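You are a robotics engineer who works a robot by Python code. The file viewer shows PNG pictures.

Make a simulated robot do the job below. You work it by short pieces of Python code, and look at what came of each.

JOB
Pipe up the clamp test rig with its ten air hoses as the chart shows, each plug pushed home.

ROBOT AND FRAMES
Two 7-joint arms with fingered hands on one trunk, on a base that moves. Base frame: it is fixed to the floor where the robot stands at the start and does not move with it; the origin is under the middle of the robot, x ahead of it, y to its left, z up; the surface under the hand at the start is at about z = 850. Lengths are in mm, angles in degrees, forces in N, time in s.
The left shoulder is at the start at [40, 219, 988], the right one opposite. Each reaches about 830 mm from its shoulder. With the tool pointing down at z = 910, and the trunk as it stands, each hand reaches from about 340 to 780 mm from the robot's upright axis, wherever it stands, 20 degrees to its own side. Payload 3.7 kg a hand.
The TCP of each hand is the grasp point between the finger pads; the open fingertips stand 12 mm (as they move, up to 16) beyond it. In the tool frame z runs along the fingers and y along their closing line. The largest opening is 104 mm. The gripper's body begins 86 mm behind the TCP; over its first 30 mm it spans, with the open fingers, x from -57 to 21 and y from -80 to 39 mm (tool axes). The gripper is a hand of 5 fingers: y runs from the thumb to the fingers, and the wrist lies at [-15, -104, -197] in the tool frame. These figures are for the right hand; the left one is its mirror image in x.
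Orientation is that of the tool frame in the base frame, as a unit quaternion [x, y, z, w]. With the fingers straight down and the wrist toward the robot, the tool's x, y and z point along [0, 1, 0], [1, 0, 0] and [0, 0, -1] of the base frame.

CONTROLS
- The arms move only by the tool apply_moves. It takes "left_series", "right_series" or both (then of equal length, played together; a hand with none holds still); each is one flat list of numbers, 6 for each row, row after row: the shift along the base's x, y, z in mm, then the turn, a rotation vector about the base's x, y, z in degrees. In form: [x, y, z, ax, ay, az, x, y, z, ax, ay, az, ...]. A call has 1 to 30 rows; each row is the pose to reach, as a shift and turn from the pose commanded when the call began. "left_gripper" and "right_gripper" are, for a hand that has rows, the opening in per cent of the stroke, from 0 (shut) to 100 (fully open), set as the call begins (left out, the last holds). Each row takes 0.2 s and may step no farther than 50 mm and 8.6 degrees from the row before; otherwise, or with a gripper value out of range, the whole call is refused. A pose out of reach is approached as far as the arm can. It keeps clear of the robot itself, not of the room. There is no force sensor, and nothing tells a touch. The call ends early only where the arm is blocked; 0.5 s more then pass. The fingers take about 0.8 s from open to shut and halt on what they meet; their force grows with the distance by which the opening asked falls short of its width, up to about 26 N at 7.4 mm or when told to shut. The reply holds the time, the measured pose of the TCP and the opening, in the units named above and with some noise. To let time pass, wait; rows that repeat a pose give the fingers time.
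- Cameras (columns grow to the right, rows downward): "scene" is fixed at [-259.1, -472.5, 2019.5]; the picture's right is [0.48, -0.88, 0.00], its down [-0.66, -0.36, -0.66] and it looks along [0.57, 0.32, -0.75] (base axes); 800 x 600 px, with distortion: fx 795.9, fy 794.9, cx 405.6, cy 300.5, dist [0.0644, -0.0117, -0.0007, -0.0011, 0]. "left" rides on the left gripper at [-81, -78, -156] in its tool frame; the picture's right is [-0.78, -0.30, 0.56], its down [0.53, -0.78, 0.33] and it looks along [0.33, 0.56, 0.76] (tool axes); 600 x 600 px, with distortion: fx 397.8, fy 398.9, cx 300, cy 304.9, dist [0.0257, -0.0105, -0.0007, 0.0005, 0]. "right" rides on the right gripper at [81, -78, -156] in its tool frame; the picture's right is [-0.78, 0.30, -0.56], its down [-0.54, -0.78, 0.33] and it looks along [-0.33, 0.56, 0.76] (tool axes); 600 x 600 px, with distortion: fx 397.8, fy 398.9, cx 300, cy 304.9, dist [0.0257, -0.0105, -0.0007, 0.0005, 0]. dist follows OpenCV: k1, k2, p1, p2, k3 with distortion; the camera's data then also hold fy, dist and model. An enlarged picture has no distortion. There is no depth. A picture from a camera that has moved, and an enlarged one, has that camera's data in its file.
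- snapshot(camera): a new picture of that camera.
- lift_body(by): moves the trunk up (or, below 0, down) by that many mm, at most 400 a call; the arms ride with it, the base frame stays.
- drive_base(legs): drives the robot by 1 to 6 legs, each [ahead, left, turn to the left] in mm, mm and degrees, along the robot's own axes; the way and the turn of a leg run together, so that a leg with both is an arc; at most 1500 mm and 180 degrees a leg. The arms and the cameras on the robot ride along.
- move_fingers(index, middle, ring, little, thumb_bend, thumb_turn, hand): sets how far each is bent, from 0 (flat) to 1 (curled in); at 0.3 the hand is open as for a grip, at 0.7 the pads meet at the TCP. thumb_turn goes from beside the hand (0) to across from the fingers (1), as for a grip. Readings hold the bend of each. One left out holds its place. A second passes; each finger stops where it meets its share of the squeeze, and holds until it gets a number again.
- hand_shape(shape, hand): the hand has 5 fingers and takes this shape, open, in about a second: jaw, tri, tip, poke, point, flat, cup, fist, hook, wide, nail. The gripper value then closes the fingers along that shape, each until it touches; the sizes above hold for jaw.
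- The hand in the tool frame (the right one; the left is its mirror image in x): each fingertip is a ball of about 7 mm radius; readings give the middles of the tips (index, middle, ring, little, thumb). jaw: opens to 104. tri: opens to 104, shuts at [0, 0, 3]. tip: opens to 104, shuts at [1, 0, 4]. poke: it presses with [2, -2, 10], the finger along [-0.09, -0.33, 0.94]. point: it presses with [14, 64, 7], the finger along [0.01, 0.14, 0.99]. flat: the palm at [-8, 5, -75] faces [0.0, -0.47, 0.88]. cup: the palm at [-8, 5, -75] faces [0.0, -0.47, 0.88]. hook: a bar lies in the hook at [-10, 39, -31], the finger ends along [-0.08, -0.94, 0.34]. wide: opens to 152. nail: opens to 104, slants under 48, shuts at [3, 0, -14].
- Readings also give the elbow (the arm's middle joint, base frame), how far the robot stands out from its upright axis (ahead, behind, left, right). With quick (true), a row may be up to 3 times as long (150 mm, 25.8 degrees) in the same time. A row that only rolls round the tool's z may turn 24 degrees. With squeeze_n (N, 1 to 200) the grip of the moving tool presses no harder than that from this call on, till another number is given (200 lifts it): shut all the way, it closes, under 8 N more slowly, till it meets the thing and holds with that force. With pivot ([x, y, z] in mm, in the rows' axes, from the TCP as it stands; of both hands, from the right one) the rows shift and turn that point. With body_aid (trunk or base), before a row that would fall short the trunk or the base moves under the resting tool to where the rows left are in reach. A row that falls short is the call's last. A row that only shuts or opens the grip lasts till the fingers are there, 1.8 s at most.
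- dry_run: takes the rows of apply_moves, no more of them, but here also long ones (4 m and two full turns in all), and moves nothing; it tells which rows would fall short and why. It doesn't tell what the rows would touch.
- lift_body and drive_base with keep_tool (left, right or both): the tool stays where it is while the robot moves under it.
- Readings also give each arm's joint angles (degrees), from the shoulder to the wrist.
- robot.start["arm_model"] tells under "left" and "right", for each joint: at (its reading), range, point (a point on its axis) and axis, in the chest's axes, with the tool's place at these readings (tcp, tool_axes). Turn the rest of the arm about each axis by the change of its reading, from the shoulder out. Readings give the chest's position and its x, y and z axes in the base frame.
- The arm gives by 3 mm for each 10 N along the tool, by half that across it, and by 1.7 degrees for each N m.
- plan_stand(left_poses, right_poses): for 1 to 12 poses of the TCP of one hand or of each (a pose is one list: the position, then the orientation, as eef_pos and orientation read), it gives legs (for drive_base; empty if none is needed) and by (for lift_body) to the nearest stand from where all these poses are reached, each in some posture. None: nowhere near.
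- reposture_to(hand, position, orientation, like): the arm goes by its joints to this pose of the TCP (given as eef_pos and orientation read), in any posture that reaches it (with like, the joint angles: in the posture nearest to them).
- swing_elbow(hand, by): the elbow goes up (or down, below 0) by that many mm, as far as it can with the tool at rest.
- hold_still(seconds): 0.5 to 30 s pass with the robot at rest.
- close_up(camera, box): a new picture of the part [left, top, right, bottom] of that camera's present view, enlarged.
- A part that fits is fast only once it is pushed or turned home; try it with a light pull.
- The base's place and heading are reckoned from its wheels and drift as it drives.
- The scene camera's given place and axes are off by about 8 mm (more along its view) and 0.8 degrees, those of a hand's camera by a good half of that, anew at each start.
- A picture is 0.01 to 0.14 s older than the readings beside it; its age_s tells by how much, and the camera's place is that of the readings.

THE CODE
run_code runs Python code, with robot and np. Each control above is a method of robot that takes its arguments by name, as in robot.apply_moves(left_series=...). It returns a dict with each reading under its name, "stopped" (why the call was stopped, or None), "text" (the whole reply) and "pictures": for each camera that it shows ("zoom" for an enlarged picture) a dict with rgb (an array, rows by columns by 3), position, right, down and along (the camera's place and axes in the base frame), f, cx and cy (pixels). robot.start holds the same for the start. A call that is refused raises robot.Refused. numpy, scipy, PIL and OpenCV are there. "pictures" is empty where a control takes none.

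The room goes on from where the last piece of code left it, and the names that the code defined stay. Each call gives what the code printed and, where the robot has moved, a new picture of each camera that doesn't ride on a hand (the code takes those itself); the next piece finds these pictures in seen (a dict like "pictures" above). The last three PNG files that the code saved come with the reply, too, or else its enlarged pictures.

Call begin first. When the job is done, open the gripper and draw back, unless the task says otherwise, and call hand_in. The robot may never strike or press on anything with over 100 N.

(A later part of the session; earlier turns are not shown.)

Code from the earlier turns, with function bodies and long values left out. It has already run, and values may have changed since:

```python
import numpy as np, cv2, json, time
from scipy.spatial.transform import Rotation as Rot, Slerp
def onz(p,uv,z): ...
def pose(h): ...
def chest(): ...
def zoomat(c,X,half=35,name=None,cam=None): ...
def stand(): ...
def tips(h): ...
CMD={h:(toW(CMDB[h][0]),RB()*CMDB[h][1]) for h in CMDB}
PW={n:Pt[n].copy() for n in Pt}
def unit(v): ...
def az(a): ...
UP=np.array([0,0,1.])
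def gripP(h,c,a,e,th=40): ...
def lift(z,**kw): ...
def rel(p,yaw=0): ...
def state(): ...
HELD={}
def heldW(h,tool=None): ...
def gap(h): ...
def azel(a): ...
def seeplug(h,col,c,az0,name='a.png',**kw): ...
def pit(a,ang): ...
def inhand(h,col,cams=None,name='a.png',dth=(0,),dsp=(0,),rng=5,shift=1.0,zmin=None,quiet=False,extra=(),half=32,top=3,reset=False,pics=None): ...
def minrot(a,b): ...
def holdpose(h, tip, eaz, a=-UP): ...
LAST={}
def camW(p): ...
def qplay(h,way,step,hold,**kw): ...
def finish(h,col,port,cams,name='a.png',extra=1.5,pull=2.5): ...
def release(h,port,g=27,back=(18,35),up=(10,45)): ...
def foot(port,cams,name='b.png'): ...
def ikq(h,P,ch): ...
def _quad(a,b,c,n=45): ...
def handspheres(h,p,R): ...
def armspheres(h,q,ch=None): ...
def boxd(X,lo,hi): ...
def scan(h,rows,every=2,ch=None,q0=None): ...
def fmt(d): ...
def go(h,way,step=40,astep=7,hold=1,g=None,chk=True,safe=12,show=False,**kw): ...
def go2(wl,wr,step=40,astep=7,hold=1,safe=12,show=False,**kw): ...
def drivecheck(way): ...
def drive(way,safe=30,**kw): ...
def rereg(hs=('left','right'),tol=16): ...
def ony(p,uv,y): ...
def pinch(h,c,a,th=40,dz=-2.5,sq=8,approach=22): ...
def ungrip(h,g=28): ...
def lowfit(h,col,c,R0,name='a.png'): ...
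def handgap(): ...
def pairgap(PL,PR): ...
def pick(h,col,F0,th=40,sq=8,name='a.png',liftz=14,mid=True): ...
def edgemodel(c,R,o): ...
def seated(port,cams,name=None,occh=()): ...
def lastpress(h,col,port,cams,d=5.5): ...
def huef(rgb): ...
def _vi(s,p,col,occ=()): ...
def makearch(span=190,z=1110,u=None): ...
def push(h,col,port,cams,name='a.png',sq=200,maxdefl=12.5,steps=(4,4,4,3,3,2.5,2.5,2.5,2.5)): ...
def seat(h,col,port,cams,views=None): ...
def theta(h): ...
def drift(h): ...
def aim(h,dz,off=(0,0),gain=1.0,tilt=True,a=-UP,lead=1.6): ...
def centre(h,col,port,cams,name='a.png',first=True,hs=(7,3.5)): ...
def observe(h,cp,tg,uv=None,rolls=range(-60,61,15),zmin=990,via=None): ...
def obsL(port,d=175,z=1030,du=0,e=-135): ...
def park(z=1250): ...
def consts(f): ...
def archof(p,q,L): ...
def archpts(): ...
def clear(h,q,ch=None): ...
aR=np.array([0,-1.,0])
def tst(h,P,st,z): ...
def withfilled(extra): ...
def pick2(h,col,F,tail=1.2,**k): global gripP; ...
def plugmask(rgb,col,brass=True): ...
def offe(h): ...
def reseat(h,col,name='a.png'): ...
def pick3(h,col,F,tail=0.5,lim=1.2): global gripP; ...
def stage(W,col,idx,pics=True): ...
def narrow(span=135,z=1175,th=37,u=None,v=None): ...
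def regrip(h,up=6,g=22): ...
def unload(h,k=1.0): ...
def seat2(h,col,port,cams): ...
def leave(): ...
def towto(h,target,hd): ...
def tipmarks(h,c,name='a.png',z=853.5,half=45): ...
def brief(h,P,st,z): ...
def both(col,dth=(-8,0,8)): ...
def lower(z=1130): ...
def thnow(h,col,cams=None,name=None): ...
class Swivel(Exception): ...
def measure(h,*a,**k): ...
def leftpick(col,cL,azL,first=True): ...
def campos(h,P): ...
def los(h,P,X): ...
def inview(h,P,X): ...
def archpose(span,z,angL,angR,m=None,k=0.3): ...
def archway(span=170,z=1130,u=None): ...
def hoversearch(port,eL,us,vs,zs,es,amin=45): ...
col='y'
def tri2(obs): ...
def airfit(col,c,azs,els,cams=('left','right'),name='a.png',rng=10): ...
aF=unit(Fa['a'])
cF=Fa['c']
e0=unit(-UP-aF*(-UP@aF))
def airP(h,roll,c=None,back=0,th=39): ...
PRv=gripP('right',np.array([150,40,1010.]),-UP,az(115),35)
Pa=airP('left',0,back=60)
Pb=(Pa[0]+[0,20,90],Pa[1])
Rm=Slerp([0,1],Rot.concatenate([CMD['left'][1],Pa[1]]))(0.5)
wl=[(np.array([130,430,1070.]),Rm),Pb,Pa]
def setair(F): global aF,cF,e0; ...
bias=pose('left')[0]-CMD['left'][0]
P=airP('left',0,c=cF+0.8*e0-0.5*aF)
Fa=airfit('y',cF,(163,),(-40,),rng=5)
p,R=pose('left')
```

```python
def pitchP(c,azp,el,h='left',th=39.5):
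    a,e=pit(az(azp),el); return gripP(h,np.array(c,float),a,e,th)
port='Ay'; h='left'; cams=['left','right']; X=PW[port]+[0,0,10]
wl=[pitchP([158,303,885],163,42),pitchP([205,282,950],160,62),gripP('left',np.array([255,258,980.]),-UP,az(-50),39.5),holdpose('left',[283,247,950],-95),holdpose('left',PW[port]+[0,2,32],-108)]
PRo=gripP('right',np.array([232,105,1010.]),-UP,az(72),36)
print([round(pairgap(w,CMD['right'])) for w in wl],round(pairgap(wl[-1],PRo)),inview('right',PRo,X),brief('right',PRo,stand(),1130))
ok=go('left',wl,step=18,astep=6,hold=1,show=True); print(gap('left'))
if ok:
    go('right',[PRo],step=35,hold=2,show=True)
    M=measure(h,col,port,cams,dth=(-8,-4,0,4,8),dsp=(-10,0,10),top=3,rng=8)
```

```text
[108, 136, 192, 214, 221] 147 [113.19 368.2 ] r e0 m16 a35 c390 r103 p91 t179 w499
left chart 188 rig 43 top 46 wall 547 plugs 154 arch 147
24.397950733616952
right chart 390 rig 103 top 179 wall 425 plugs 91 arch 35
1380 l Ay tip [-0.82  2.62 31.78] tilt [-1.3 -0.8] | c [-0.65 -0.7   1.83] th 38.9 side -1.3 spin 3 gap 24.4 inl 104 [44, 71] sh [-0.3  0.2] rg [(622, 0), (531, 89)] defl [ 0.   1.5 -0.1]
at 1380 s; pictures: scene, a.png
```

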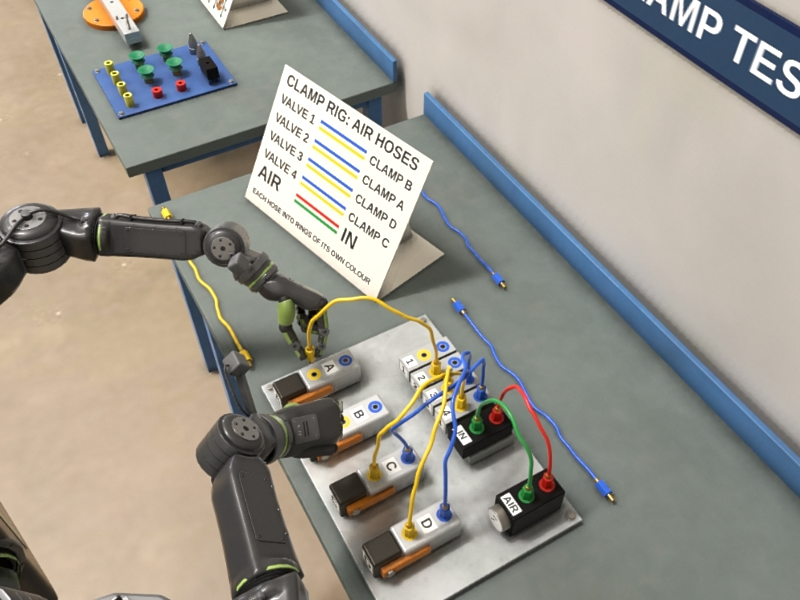

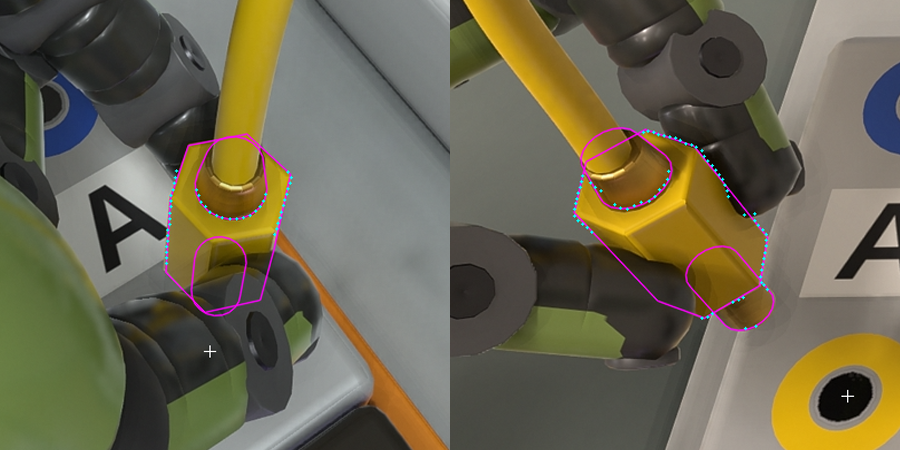

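```python
ok=centre(h,col,port,cams,first=False,hs=(12,5,3.0)); print(ok,offe(h))
if ok and LAST[h]['inl']>45: r=seat2(h,col,port,cams); print(r)
```

```text
1381 l Ay tip [ 0.42  0.69 13.31] tilt [ 0.7 -0.2] | c [-0.58 -0.56  1.93] th 38.8 side -0.7 spin 4 gap 24.4 inl 110 [42, 73] sh [-0.1  0. ] rg [(579, 0), (459, 68)] defl [-0.   2.3  1.4]
1382 l Ay tip [ 0.18 -0.15  3.84] tilt [0.5 0. ] | c [-0.53 -0.5   1.86] th 38.9 side -0.4 spin 5 gap 24.4 inl 89 [42, 62] sh [0.  0.2] rg [(572, 0), (442, 43)] defl [-0.1  2.1  0.2]
1383 l Ay tip [-0.01 -0.57  2.77] tilt [-0.8  0.2] | c [-0.56 -0.6   1.76] th 38.9 side -1.0 spin 4 gap 24.4 inl 80 [37, 58] sh [-0.   0.3] rg [(567, 0), (419, 36)] defl [ 0.3  1.4 -0.1]
True (-1.6130853037613837, -0.22568117119296405)
1384 l Ay tip [ 0.04  0.01 -2.61] tilt [-2.  -2.1] | c [-0.94 -0.44  1.64] th 36.4 side -1.5 spin 4 gap 24.4 inl 98 [56, 61] sh [-0.2  0. ] rg [(603, 0), (395, 24)] defl [0.8 2.6 1.4]
entered True
1386 l Ay tip [-0.11 -0.17 -5.52] tilt [-1.8 -2.3] | c [-0.71 -0.21  1.32] th 36.3 side -1.4 spin 3 gap 24.3 inl 85 [52, 55] sh [-0.3  0.2] rg [(581, 0), (357, 14)] defl [0.4 2.4 2.4]
1387 l Ay tip [-0.02  0.12 -7.07] tilt [-0.   1.6] | c [-0.84 -0.13  1.02] th 40.7 side -1.1 spin 5 gap 23.0 inl 68 [32, 44] sh [-0.1  0.2] rg [(583, 0), (350, 8)] defl [0.9 1.9 4.5]
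1388 l Ay tip [-0.04  0.09 -7.8 ] tilt [-0.5  0.8] | c [-1.05 -0.04  0.81] th 39.8 side -1.4 spin 4 gap 23.0 inl 68 [30, 43] sh [-0.1  0.2] rg [(608, 0), (376, 10)] defl [1.7 2.1 7.5]
1389 l Ay tip [  0.1    0.23 -12.09] tilt [0.6 1.4] | c [-0.84  0.03  0.75] th 40.7 side -0.5 spin 6 gap 23.0 inl 74 [41, 43] sh [-0.2  0.1] rg [(595, 9), (354, 0)] defl [1.9 1.8 6.3]
pushed True
1389 l Ay tip [  0.16   0.19 -12.05] tilt [0.9 1.2] | c [-0.81  0.01  0.67] th 40.6 side -0.2 spin 6 gap 23.0 inl 72 [40, 42] sh [-0.3  0.1] rg [(582, 9), (340, 0)] defl [1.8 1.7 7.3]
1391 l Ay tip [  0.3   -0.22 -11.96] tilt [ 1.6 -1.3] | c [ 0.29 -0.    1.32] th 38.2 side 1.8 spin 6 gap 22.5 inl 75 [45, 42] sh [-0.4  0.2] rg [(609, 0), (346, 6)] defl [-0.   1.7 -1.6]
   depth pressed -12.05 pulled -11.96
holds True
1392 l Ay tip [  0.33  -0.08 -12.37] tilt [ 1.7 -0.5] | c [-0.16 -0.08  0.99] th 39.2 side 1.3 spin 7 gap 23.1 inl 74 [42, 45] sh [-0.1  0.3] rg [(585, 0), (353, 4)] defl [1.2 2.4 6. ]
True
at 1393 s; pictures: scene, a.png, b.png
```

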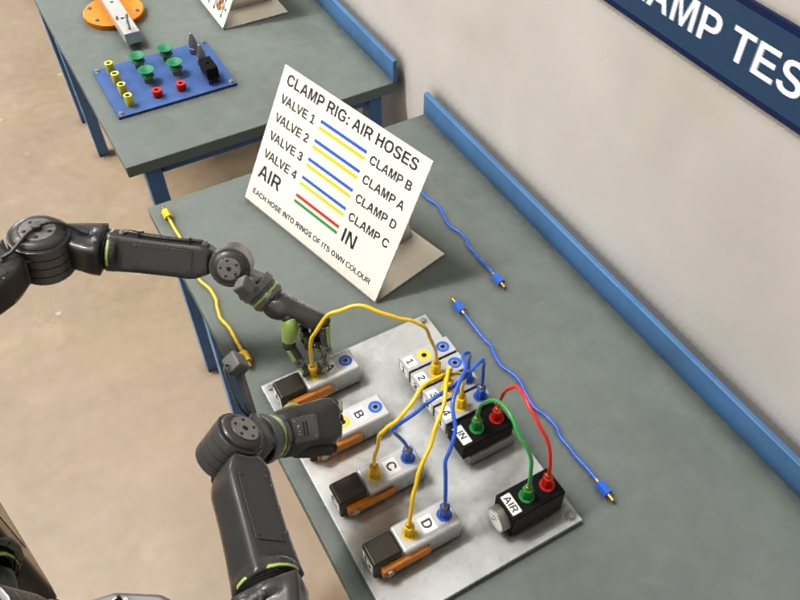

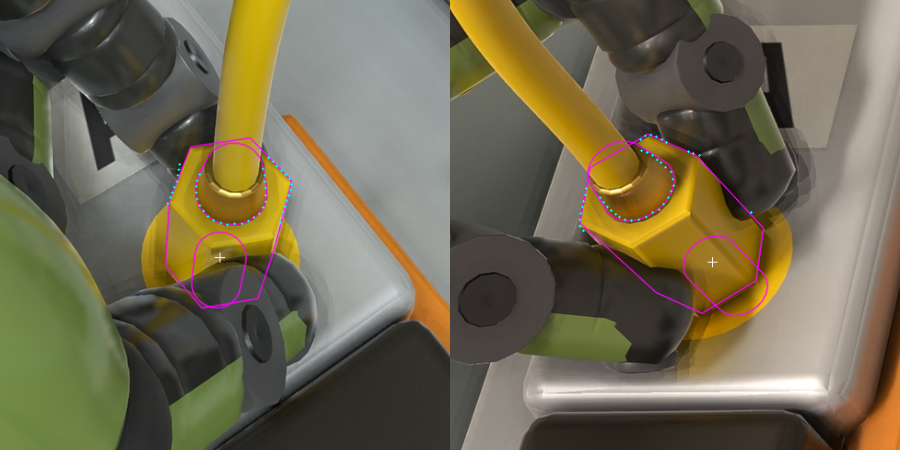

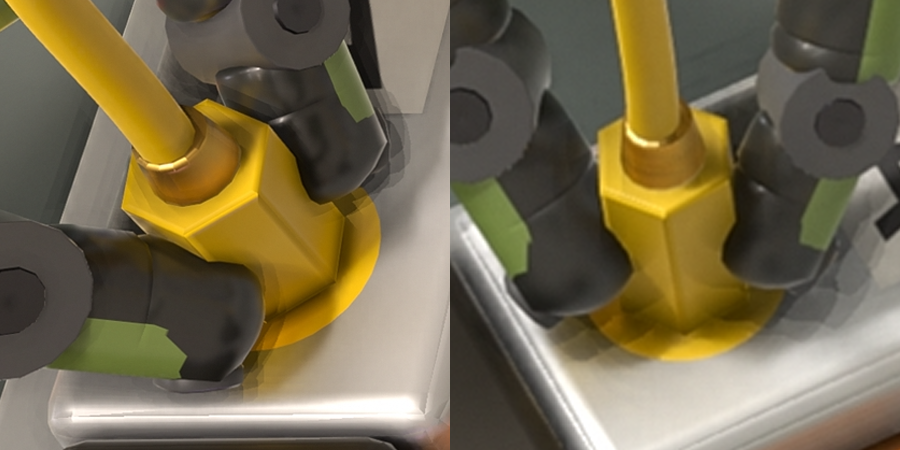

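```python
release(h,port,g=24,back=(18,40),up=(10,50))
_=seated(port,['left','right','scene'],'a.png',occh=['left','right'])
_=seated('2y',['right','scene'],'b.png',occh=['left','right'])
l=CMD['left'][0]; r=CMD['right'][0]
go2([(l+[-10,50,50],None),gripP('left',[250,380,1130],-UP,az(-100),25)],[(r+[-40,-10,50],None),gripP('right',[170,40,1150],-UP,az(80),25)],step=30,show=True)
lift(1225)
go2([rel([380,200,1280],-25)],[rel([420,-200,1260],35)],show=True)
```

```text
Ay gap under body -0.15 mm tilt [ 0.8 -0.8] score 0.79 ['left', 'right', 'scene']
2y gap under body -0.15 mm tilt [-0.2  0.1] score 0.79 ['right', 'scene']
left chart 179 rig 76 top 145 wall 539 plugs 59 arch 44
right chart 407 rig 120 top 196 wall 465 plugs 111 arch 51
left chart 357 rig 335 top 407 wall 617 plugs 313 arch 229
right chart 567 rig 333 top 424 wall 461 plugs 314 arch 207
at 1404 s; pictures: scene, a.png, b.png
```

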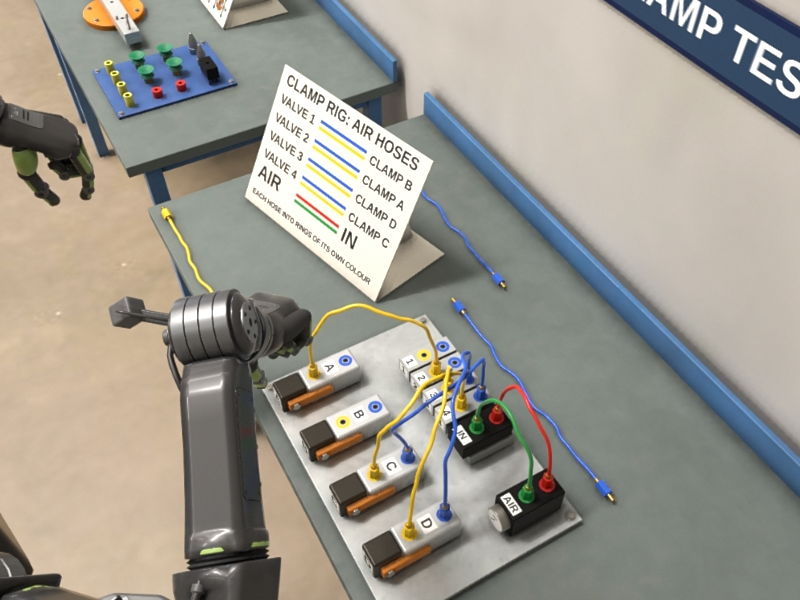

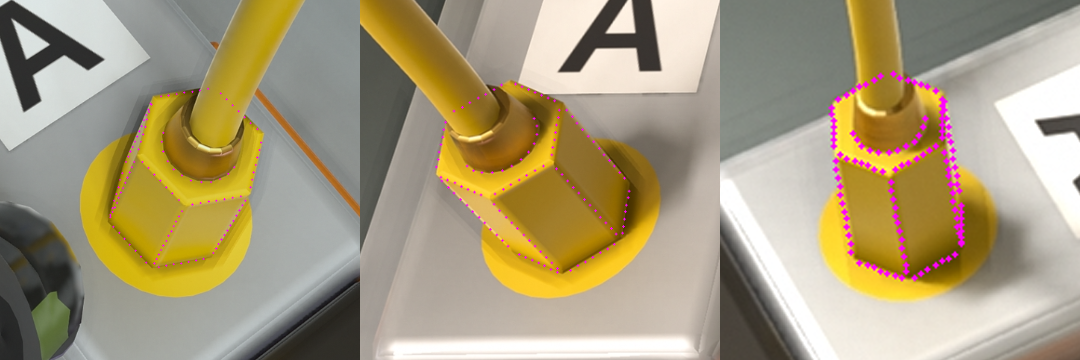

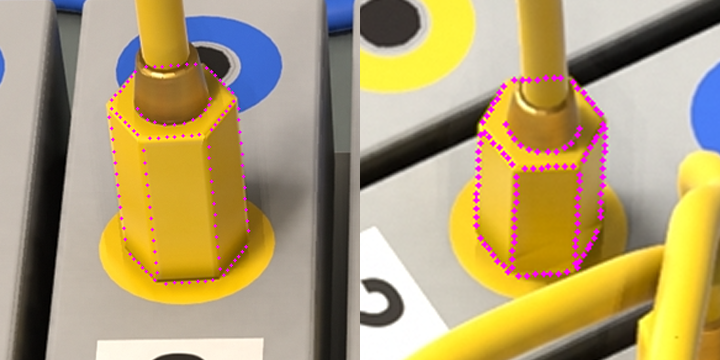

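```python
c=np.array([712,303,857.2])
for st in ((90,200,24),(90,240,22),(85,170,26)):
    print(st,[brief('right',gripP('right',np.array(p_,float),aR,-UP,th),st,1228) for p_,th in ((c,105),([730,160,865],100),([745,20,865],90))])
drive([(-130,205,24),(88,205,24)])
rereg(); state()
```

```text
(90, 200, 24) ['r e0 m21 a32 c54 r104 p113 t50 w138', 'r e0 m22 a38 c178 r87 p106 t59 w120', 'r e0 m26 a41 c287 r72 p121 t60 w105']
(90, 240, 22) ['r e0 m20 a21 c54 r104 p109 t50 w138', 'r e0 m24 a34 c178 r87 p106 t59 w120', 'r e0 m29 a37 c287 r72 p120 t60 w105']
(85, 170, 26) ['r e0 m22 a37 c54 r104 p115 t50 w138', 'r e0 m22 a41 c178 r87 p106 t59 w120', 'r e0 m25 a45 c287 r72 p121 t60 w105']
drive chart 254 rig 270 top 323 wall 282 plugs 246 arch 129
stand [ 84.68 199.89  23.68]
reg [[], ['1y', '1b', '2b']] [ 0.11  2.18 -0.21] res 0.09
stand [ 86.8  198.9   23.79] chest z 1224.8000000000004
left [ 349.32  538.58 1281.4 ] cmd [ 349.3   537.06 1280.6 ] q [137.7  61.1 -92.3 116.1 108.4 -83.3  34.9] open 24.2 elbow [  28.99  710.68 1352.7 ]
right [ 548.9   185.18 1259.5 ] cmd [ 547.84  185.77 1259.92] q [ 126.1   60.2  -87.7  110.3  -73.1   79.4 -159.4] open 27.5 elbow [ 445.19 -170.68 1329.5 ]
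at 1409 s; pictures: scene
```

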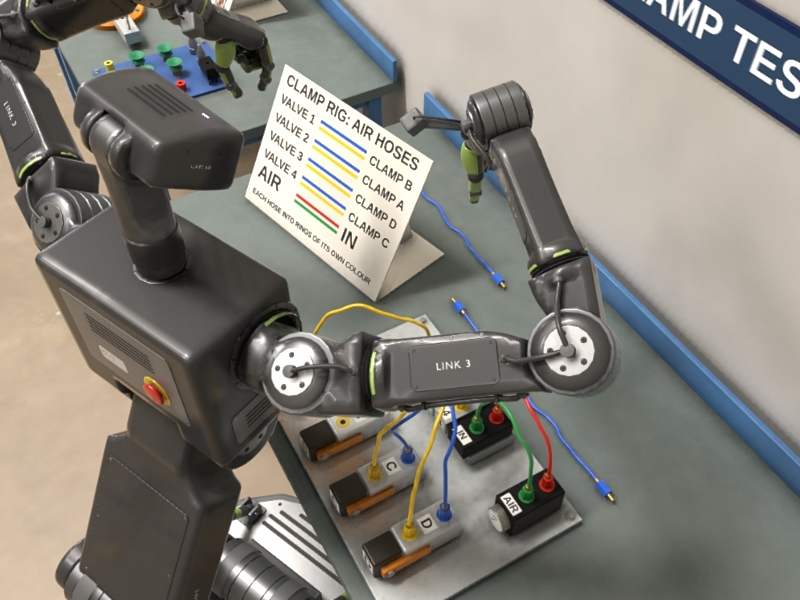

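```python
way=[gripP('right',c+[-30,-60,300],aR,-UP,105),gripP('right',c+[0,-10,150],aR,-UP,105),gripP('right',c+[0,0,60],aR,-UP,105)]
ok=go('right',way,g=28,show=True,hold=2)
F=seeplug('right','b',c,-90)
```

```text
right chart 51 rig 118 top 110 wall 138 plugs 164 arch 70
plug [713.91 305.99 857.68] az,el [-90.97  -0.91] spin 5 inl 71 [71] sh []
   rel GP [  4.16   3.16 -61.97] meas-cmd [-2.26 -0.16  2.45]
at 1413 s; pictures: scene, a.png
```

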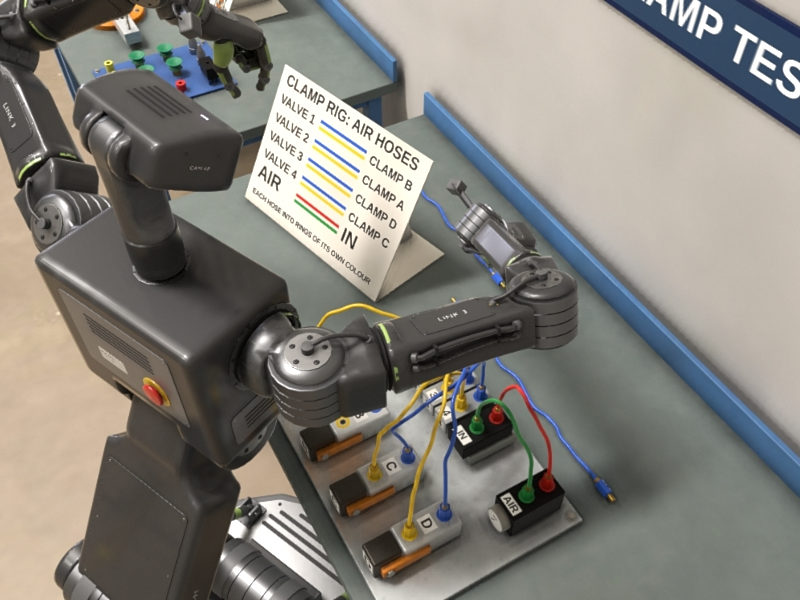

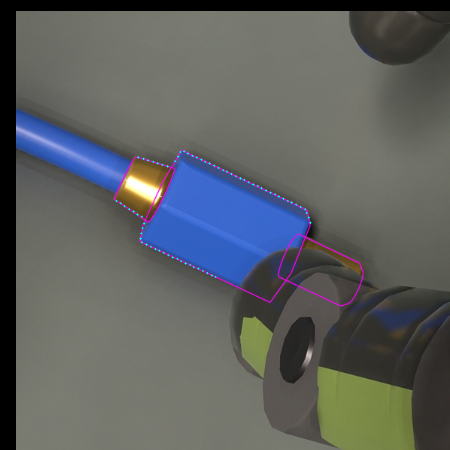

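```python
bias=pose('right')[0]-CMD['right'][0]
r=pinch('right',F['c']*[1,1,0]+[0,0,857.2]-bias*[0.7,0.7,0.5],aR,th=105,dz=-2.0)
print(r,gap('right'))
if gap('right')>21:
    way=[gripP('right',np.array([716,300,868.]),aR,-UP,105),gripP('right',np.array([732,160,868.]),az(-86),-UP,100),gripP('right',np.array([742,25,868.]),az(-88),-UP,92),gripP('right',np.array([742,18,857.5]),az(-90),-UP,90)]
    go('right',way,step=16,hold=2,show=True); print(gap('right'))
    ungrip('right',28)
    c=np.array([742,18,857.2])
    go('right',[gripP('right',c+[0,0,50],aR,-UP,88),gripP('right',c+[0,0,90],aR,-UP,60),gripP('right',c+[0,0,72],aR,-UP,40)],step=20,hold=2,show=True)
    F=seeplug('right','b',c,-90)
    print(tst('right',gripP('right',F['c'],unit(F['a']*[1,1,0]),-UP,39),stand(),1225))
```

```text
right pinch: defl [-0.62  2.47  4.99] [-1.82  2.62  4.39] gap 26.3 [  0.7  11.6   2.7   0.8 -14.7   3. ]
True 26.301901071975763
right chart 56 rig 74 top 52 wall 107 plugs 110 arch 44
27.607426537075128
right chart 189 rig 77 top 69 wall 108 plugs 125 arch 62
plug [741.75  13.39 857.33] az,el [-87.71  -0.09] spin -1 inl 87 [108] sh []
   rel GP [ -0.85  -3.34 -71.37] meas-cmd [ 0.6  -1.27 -0.5 ]
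[  82   38 -124   79 -143   85 -111] e0 m21 el[ 524  -46 1180] chart 198 rig 76 top 26 wall 110 plugs 84 arch 40
at 1429 s; pictures: scene, a.png
```

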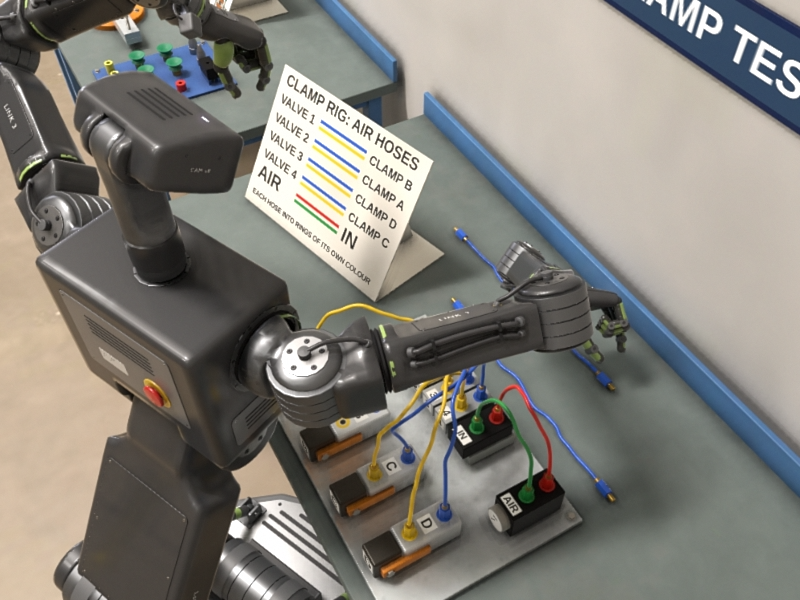

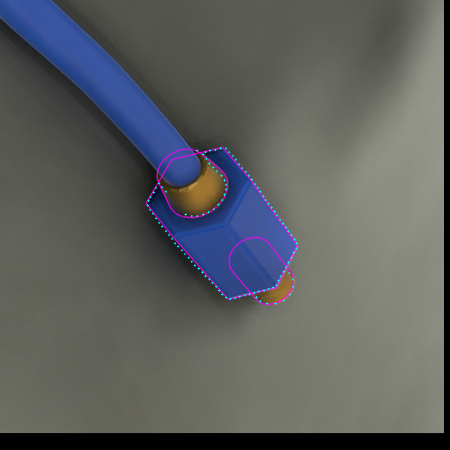

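```python
if pick3('right','b',F,tail=1.2,lim=-9):
    a,e=pit(az(-78),5)
    go('right',[gripP('right',np.array([742,5,872.]),a,e,39)],step=8,astep=4,show=True)
    for hd in (8,11,14): t=towto('right',(722,-196),hd); print(np.round(t),fmt(drivecheck([t])))
```

```text
bias [-0.1  -1.02 -0.14] moved [ 0.21  0.02 -0.13] [-87.41   0.32] inl 75 [95]
  dz -1.5 plug-tips: up -0.6 across -0.1 along 2.3 defl [0.78 0.48 1.64] inl 82 [91]
  gap 27.2 -> 26.9
1434 right c [-1.7  -1.25  5.5 ] th 41.1 side -1.5 spin -20 off e -0.8 al 3.0 gap 26.9 | tilt [  0.79 -57.26] inl 35 [37] sh []
  offe (-0.8343059575603861, 2.9835786222894063)
  reseat 16 defl 2.0 z 859.7 gap 26.9
  reseat 17.5 defl 3.3 z 859.5 gap 26.9
1441 right c [-0.6  -1.    7.44] th 40.1 side -2.9 spin -16 off e 1.1 al 3.5 gap 25.9 | tilt [ -0.62 -57.29] inl 33 [34] sh []
  offe (1.1518020408312812, 3.526557712864263)
gap 25.3
right chart 202 rig 72 top 44 wall 112 plugs 71 arch 39
[145. 172.   8.] chart 194 rig 20 top 50 wall 51 plugs 76 arch 45
[127. 141.  11.] chart 213 rig 38 top 50 wall 70 plugs 76 arch 44
[110. 110.  14.] chart 221 rig 55 top 50 wall 87 plugs 76 arch 42
at 1443 s; pictures: scene, a.png, b.png
```

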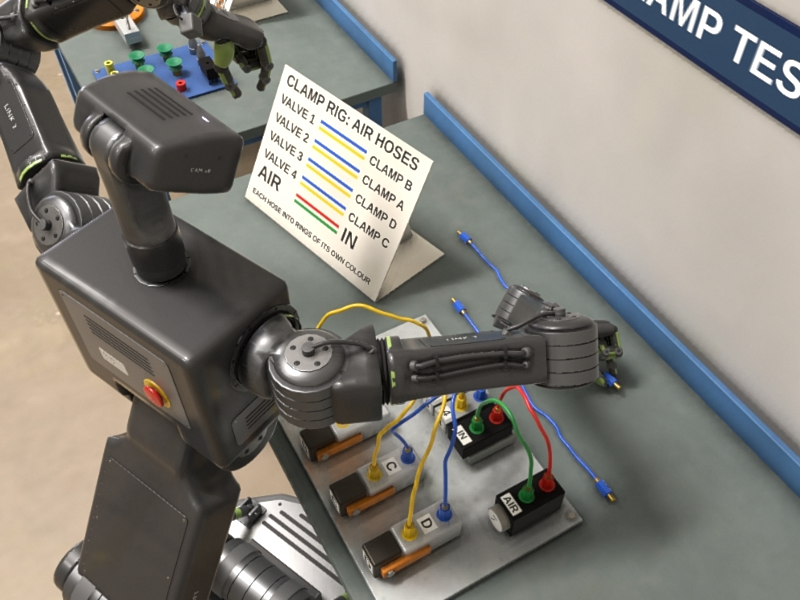

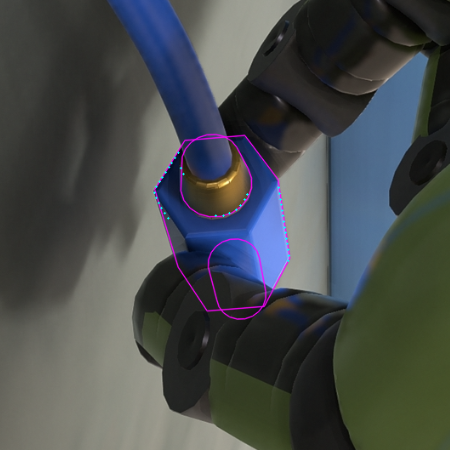

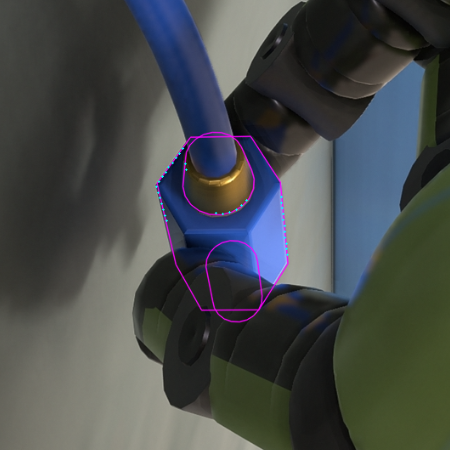

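```python
t=towto('right',(722,-196),16.5); print(t)
drive([t],safe=15)
lift(1195,keep_tool='right')
drive([(105,88,-8)],safe=-40,keep_tool='right')
c_,Q_=heldW('right'); print(gap('right'),c_,azel(Q_.apply([0,0,1])))
a,e=pit(az(-90),10); go('right',[gripP('right',np.array([c_[0],c_[1]-3,870.]),a,e,39)],step=8,astep=3,show=True)
inhand('right','b',['right','scene'],dth=(-6,0,6),dsp=(-10,0,10),name='b.png',shift=3)
zs=zoomat('scene',np.array([730,240,860.]),90,'a.png')
```

```text
(np.float64(97.32643507373348), np.float64(82.55746245673072), 16.5)
drive chart 221 rig 67 top 50 wall 99 plugs 76 arch 41
stand [95.02 83.82 17.09]
drive chart 216 rig 36 top 50 wall 114 plugs 50 arch 32
stand [103.32  92.03  -8.71]
25.160683615514106 [ 721.34 -192.9   870.1 ] [-88.35  -3.59]
right chart 396 rig 78 top 48 wall 129 plugs 79 arch 15
1453 right c [-0.69 -1.26  5.01] th 47.5 side -3.3 spin -1 off e -0.6 al 2.0 gap 25.2 | tilt [ -2.94 -57.21] inl 93 [33, 85] sh [1.18 1.95]
at 1453 s; pictures: scene, b.png, a.png
```

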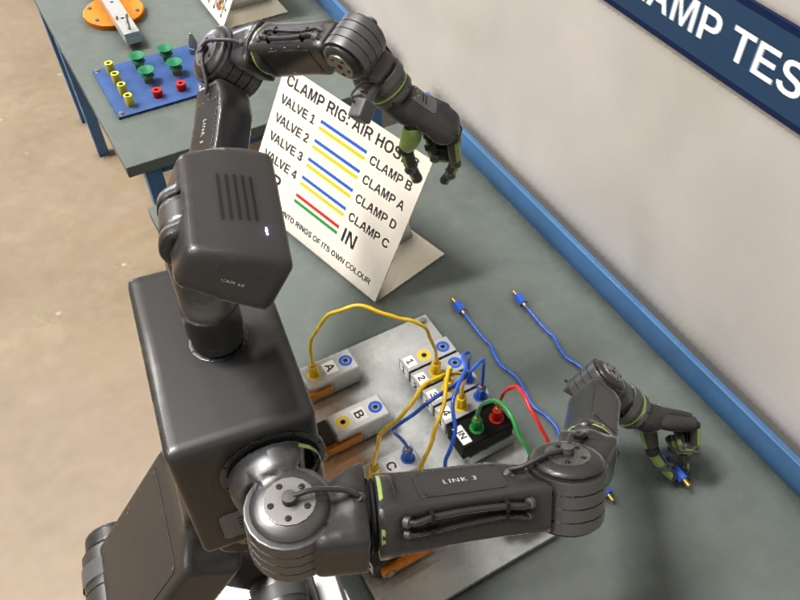

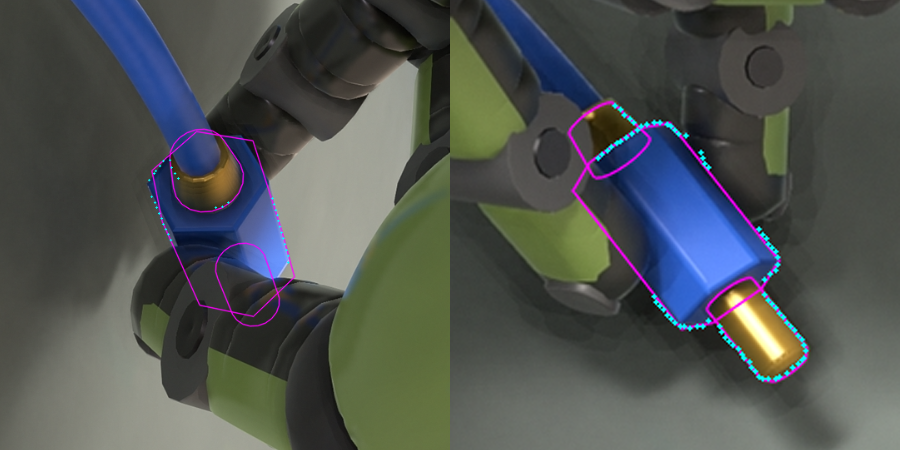

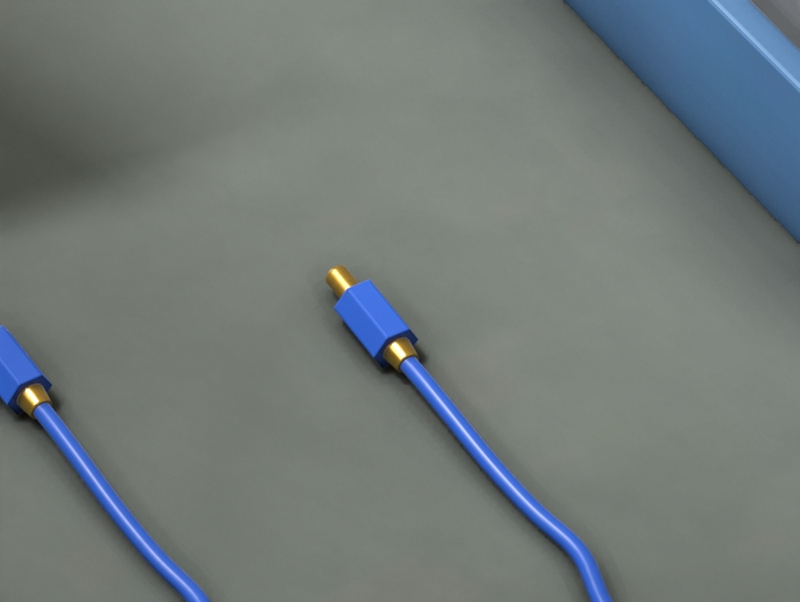

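```python
import inspect
cL=onz(zs,(375,322),857.2); tp=onz(zs,(337,272),857.2); print(cL,tp,azel(tp-cL))
print(gap('right'))
```

```text
[720.4  239.44 857.2 ] [722.07 263.25 857.2 ] [85.99  0.  ]
25.160683615514106
at 1453 s; pictures: none, as the robot has not moved
```

```python
F=leftpick('b',cL,azel(tp-cL)[0]); print(F if F is None else {k:(np.round(v,1) if isinstance(v,(np.ndarray,float)) else v) for k,v in F.items() if k in('c','a','s','cost','az')} if isinstance(F,dict) else F)
```

```text
[288, 121, 42, 49] [ 71  20 -99  74  21 -95  52] e0 m20 el[ 478  345 1096] chart 64 rig 58 top 26 wall 132 plugs 51 arch 46
left chart 112 rig 90 top 104 wall 132 plugs 90 arch 60
!! left err 6.1 0.1 [718.67 238.95 940.  ] [98.6, 17.4, -125.7, 83.7, 49.5, -89.0, 63.5]
plug [721.66 236.81 857.43] az,el [88.03  0.32] spin 3 inl 96 [116] sh []
   rel GP [  3.04  -6.21 -79.91] meas-cmd [-1.78  3.57  5.13]
{'c': array([721.7, 236.8, 857.4]), 'a': array([0., 1., 0.])}
at 1457 s; pictures: scene, a.png
```

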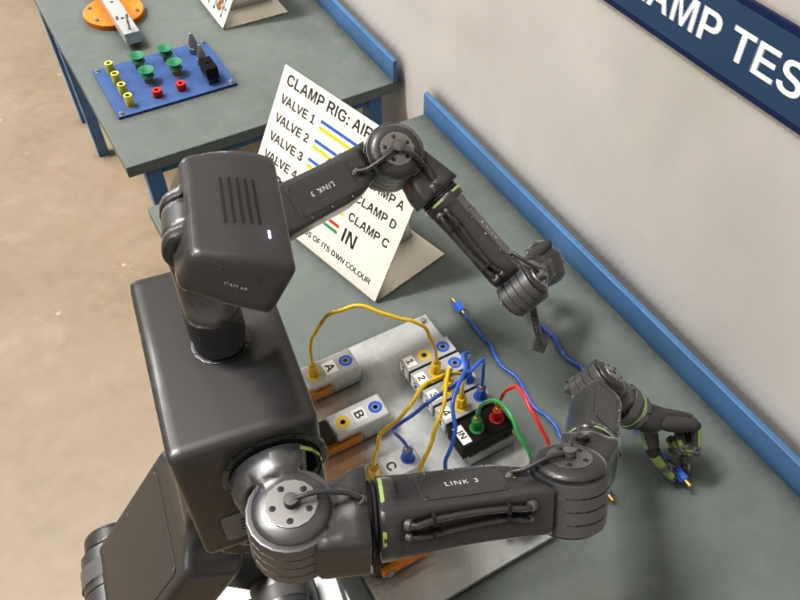

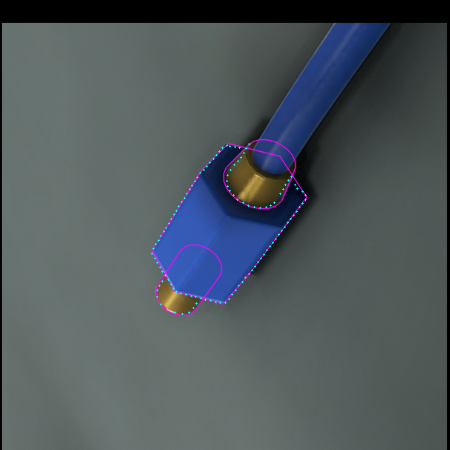

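```python
for j in robot.start['arm_model']['left']['joints'] if isinstance(robot.start['arm_model']['left'],dict) and 'joints' in robot.start['arm_model']['left'] else []:
    print(j['range'])
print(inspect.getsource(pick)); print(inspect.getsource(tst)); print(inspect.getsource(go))
r=robot.hold_still(seconds=0.5); print(r['text'])
```

```text
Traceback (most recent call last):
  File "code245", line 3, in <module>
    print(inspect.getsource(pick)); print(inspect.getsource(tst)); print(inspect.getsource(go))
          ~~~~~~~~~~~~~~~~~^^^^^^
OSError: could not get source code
at 1457 s; pictures: none, as the robot has not moved
```

```python
am=robot.start['arm_model']['left']; print(type(am), am if not isinstance(am,dict) else {k:(v if k!='joints' else None) for k,v in am.items()})
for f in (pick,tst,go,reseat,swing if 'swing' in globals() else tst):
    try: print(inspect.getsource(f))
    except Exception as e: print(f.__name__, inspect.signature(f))
r=robot.hold_still(seconds=0.5); print(r['text'])
```

```text
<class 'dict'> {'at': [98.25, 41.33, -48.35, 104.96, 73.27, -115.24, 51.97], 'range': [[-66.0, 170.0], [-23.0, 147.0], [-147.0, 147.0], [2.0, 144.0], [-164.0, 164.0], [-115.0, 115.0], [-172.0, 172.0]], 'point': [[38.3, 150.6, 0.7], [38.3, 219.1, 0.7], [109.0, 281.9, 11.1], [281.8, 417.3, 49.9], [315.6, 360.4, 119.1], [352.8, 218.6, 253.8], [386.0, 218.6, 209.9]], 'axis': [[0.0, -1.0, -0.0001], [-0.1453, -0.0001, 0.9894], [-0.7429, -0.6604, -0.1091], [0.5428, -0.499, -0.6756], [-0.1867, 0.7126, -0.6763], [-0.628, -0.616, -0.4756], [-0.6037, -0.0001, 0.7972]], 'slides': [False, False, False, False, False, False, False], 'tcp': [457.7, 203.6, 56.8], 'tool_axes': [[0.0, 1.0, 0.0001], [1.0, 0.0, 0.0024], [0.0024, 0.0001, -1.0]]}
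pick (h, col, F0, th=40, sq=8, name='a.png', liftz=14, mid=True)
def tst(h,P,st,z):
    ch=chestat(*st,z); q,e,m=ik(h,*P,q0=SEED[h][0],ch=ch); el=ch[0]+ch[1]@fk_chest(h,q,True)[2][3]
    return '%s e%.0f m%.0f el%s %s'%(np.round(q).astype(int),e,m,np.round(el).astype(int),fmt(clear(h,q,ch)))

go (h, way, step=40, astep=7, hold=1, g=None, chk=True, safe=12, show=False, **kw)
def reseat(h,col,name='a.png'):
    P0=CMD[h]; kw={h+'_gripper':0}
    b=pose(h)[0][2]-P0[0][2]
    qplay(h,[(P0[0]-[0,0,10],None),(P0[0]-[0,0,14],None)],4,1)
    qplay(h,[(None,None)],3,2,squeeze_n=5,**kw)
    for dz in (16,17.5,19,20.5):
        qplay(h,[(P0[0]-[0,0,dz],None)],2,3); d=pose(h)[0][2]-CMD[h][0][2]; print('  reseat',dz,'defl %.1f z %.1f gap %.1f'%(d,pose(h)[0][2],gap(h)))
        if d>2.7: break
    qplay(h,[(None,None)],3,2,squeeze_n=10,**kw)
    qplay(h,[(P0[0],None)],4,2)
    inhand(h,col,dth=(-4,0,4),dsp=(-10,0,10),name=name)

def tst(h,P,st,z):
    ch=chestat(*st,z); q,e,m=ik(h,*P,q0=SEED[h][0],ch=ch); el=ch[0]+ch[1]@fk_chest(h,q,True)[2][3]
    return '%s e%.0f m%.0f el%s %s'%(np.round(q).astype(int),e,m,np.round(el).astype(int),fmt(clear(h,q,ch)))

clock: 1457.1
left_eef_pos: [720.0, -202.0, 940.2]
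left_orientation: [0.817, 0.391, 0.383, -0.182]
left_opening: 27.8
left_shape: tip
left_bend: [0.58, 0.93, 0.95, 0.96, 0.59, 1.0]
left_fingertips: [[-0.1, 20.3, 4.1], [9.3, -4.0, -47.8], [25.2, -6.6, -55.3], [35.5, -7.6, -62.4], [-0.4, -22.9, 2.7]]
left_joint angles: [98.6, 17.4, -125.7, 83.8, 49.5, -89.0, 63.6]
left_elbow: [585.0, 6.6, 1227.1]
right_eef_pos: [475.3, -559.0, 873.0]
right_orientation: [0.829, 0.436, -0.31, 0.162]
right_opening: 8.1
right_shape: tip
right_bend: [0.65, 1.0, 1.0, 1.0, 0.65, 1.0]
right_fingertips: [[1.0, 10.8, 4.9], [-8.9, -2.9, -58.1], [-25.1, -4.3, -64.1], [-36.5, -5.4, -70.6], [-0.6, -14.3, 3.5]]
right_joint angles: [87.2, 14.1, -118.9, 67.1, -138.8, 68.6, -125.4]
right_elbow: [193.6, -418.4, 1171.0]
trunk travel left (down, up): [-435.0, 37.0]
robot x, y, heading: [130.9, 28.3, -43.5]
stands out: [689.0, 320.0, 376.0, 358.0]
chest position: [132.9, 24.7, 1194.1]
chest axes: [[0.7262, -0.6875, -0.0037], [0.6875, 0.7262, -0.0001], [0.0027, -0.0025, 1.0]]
at 1457 s; pictures: scene
```

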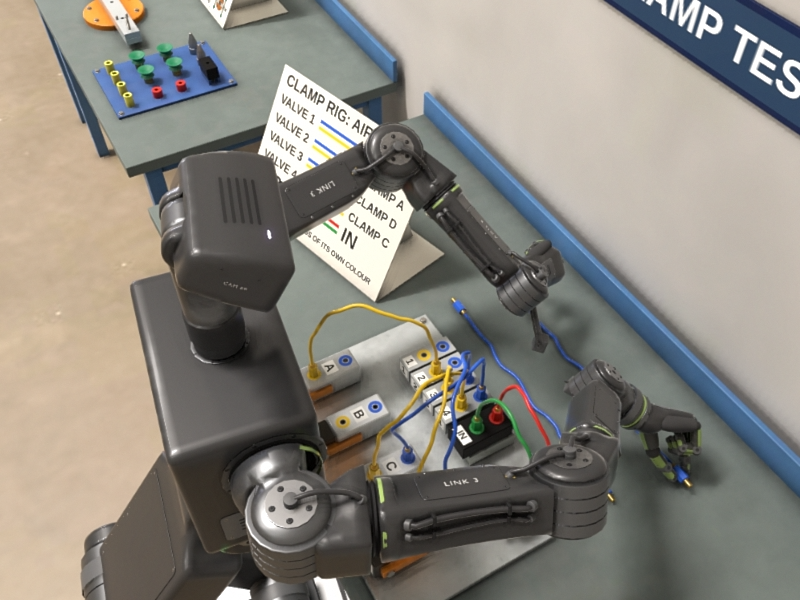

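```python
print(pose('left')[0]-CMD['left'][0], pose('right')[0]-CMD['right'][0])
d=robot.dry_run(left_series=[0,0,-30,0,0,0, 0,0,-60,0,0,0, 0,0,-82,0,0,0]); print(d['text'])
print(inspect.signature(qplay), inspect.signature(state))
qplay('left',[(None,None)],3,2); print(pose('left')[0]-CMD['left'][0])
```

```text
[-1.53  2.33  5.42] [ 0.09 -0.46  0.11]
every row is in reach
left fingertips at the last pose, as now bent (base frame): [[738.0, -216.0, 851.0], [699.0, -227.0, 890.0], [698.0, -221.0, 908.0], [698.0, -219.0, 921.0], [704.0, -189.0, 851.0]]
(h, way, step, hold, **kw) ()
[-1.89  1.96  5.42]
at 1458 s; pictures: scene
```

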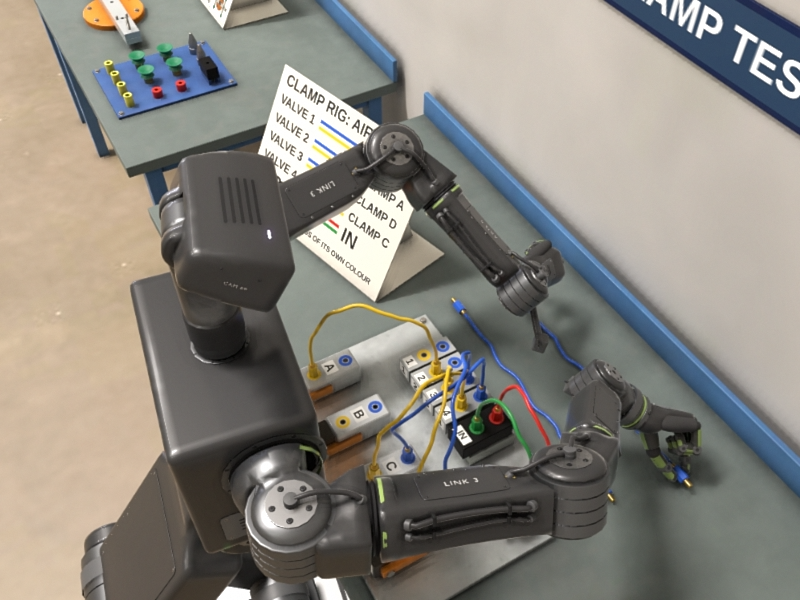

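```python
ps=[]
for i in range(3):
    qplay('left',[(None,None)],3,1); ps.append(pose('left')[0])
print(np.round(ps,1))
CMD['left']=(np.mean(ps,0),CMD['left'][1])
F=seeplug('left','b',F['c'],88)
ok=pick3('left','b',F,tail=1,lim=-9); print(ok)
```

```text
[[718.3 238.6 940. ]
 [718.4 238.4 939.9]
 [718.6 238.4 939.9]]
plug [721.76 237.4  857.43] az,el [88.03  0.38] spin 3 inl 95 [115] sh []
   rel GP [  3.5   -5.24 -79.86] meas-cmd [-0.38  1.35 -0.27]
  bias [-0.09 -1.32 -1.95] moved [-0.35 -0.27 -0.82] [86.66  0.7 ] inl 75 [85]
  dz -1.5 plug-tips: up -0.9 across 0.2 along 1.1 defl [ 2.07 -1.27  1.87] inl 74 [86]
  dz -3.0 plug-tips: up -1.1 across -0.4 along 0.1 defl [ 1.9  -0.19  2.78] inl 70 [86]
  dz -4.5 plug-tips: up -0.7 across -0.8 along -0.2 defl [ 2.41 -0.38  4.68] inl 74 [84]
  gap 25.5 -> 26.4
1468 left c [-0.74 -0.61  4.66] th 40.0 side 0.5 spin 19 off e 0.5 al 0.1 gap 26.4 | tilt [ 2.47 57.24] inl 30 [34] sh []
  offe (0.48949780128727205, 0.05575377537380638)
  reseat 16 defl 0.7 z 860.2 gap 25.6
  reseat 17.5 defl 2.1 z 860.1 gap 25.6
  reseat 19 defl 3.4 z 859.9 gap 26.4
1476 left c [-0.19 -0.88  4.32] th 39.5 side 1.5 spin 15 off e -0.2 al 0.5 gap 26.4 | tilt [ 3.47 57.19] inl 32 [38] sh []
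  offe (-0.2269378183157104, 0.5372625818519586)
gap 25.9
True
at 1477 s; pictures: scene, a.png, b.png
```

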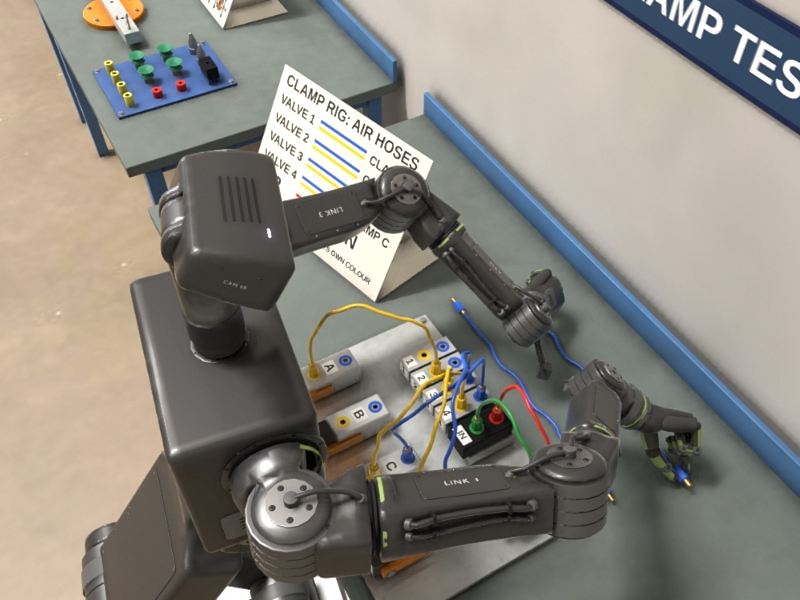

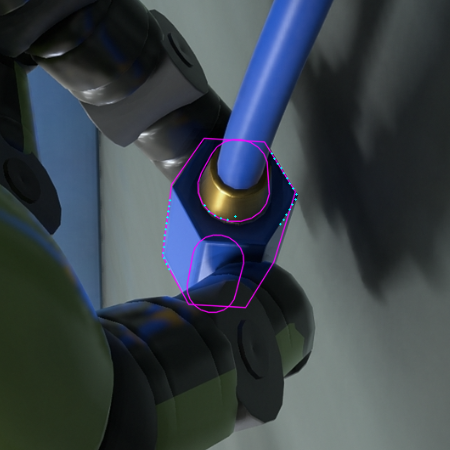

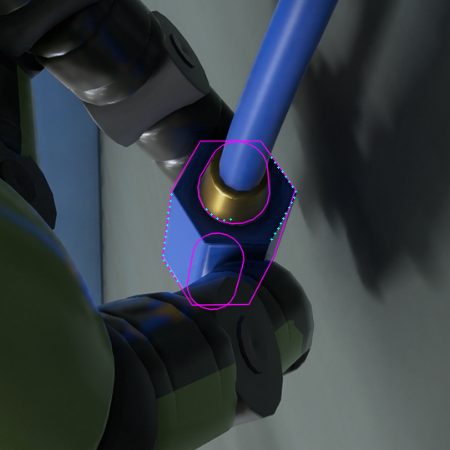

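```python
W=archway(span=165,z=1135)
st=stand(); zc=chest()[0][2]
for w in W: print(brief('left',w[0],st,zc),'|',brief('right',w[1],st,zc))
ok=stage(W,'b',[0,1,2]); print(ok)
if ok: both('b')
```

```text
pairgaps [70, 107, 127, 161, 191, 154]
l e0 m20 a59 c69 r80 p70 t42 w129 | r e0 m33 a63 c433 r97 p105 t66 w130
l e0 m23 a60 c67 r88 p81 t51 w131 | r e0 m41 a88 c465 r103 p123 t79 w132
l e0 m35 a92 c66 r104 p115 t73 w135 | r e0 m37 a95 c480 r108 p127 t84 w136
l e0 m47 a118 c71 r129 p155 t124 w145 | r e0 m38 a106 c481 r129 p139 t122 w146
l e0 m41 a138 c95 r180 p177 t212 w159 | r e0 m38 a135 c502 r180 p172 t211 w160
l e0 m40 a143 c107 r247 p228 t273 w169 | r e0 m42 a171 c473 r255 p241 t279 w169
!! left err 7.6 0.1 [723.35 226.25 863.6 ] [83.8, 15.1, -117.0, 71.4, 41.0, -88.8, 64.0]
0 True [25.9 24.9]
1 True [24.1 26.4]
!! left err 6.6 0.3 [717.34 188.1  879.1 ] [86.1, 29.7, -106.5, 86.0, 46.0, -72.7, 74.3]
2 True [24.1 26.4]
True
1482 left c [ 1.29 -2.05  4.62] th 37.7 side -2.1 spin 25 off e -0.5 al 2.6 gap 24.1 | tilt [-2.32 45.64] inl 29 [39, 0] sh [0. 0.]
Traceback (most recent call last):
  File "code249", line 5, in <module>
    if ok: both('b')
           ~~~~^^^^^
  File "code165", line 3, in both
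    inhand('right',col,['right','left'],dth=dth,dsp=(-10,0,10),shift=2,name='b.png')
    ~~~~~~^^^^^^^^^^^^^^^^^^^^^^^^^^^^^^^^^^^^^^^^^^^^^^^^^^^^^^^^^^^^^^^^^^^^^^^^^^
cv2.error: OpenCV(4.12.0) /io/opencv/modules/imgproc/src/imgwarp.cpp:1703: error: (-215:Assertion failed) !_map1.empty() in function 'remap'
at 1482 s; pictures: scene, c.png, a.png
```

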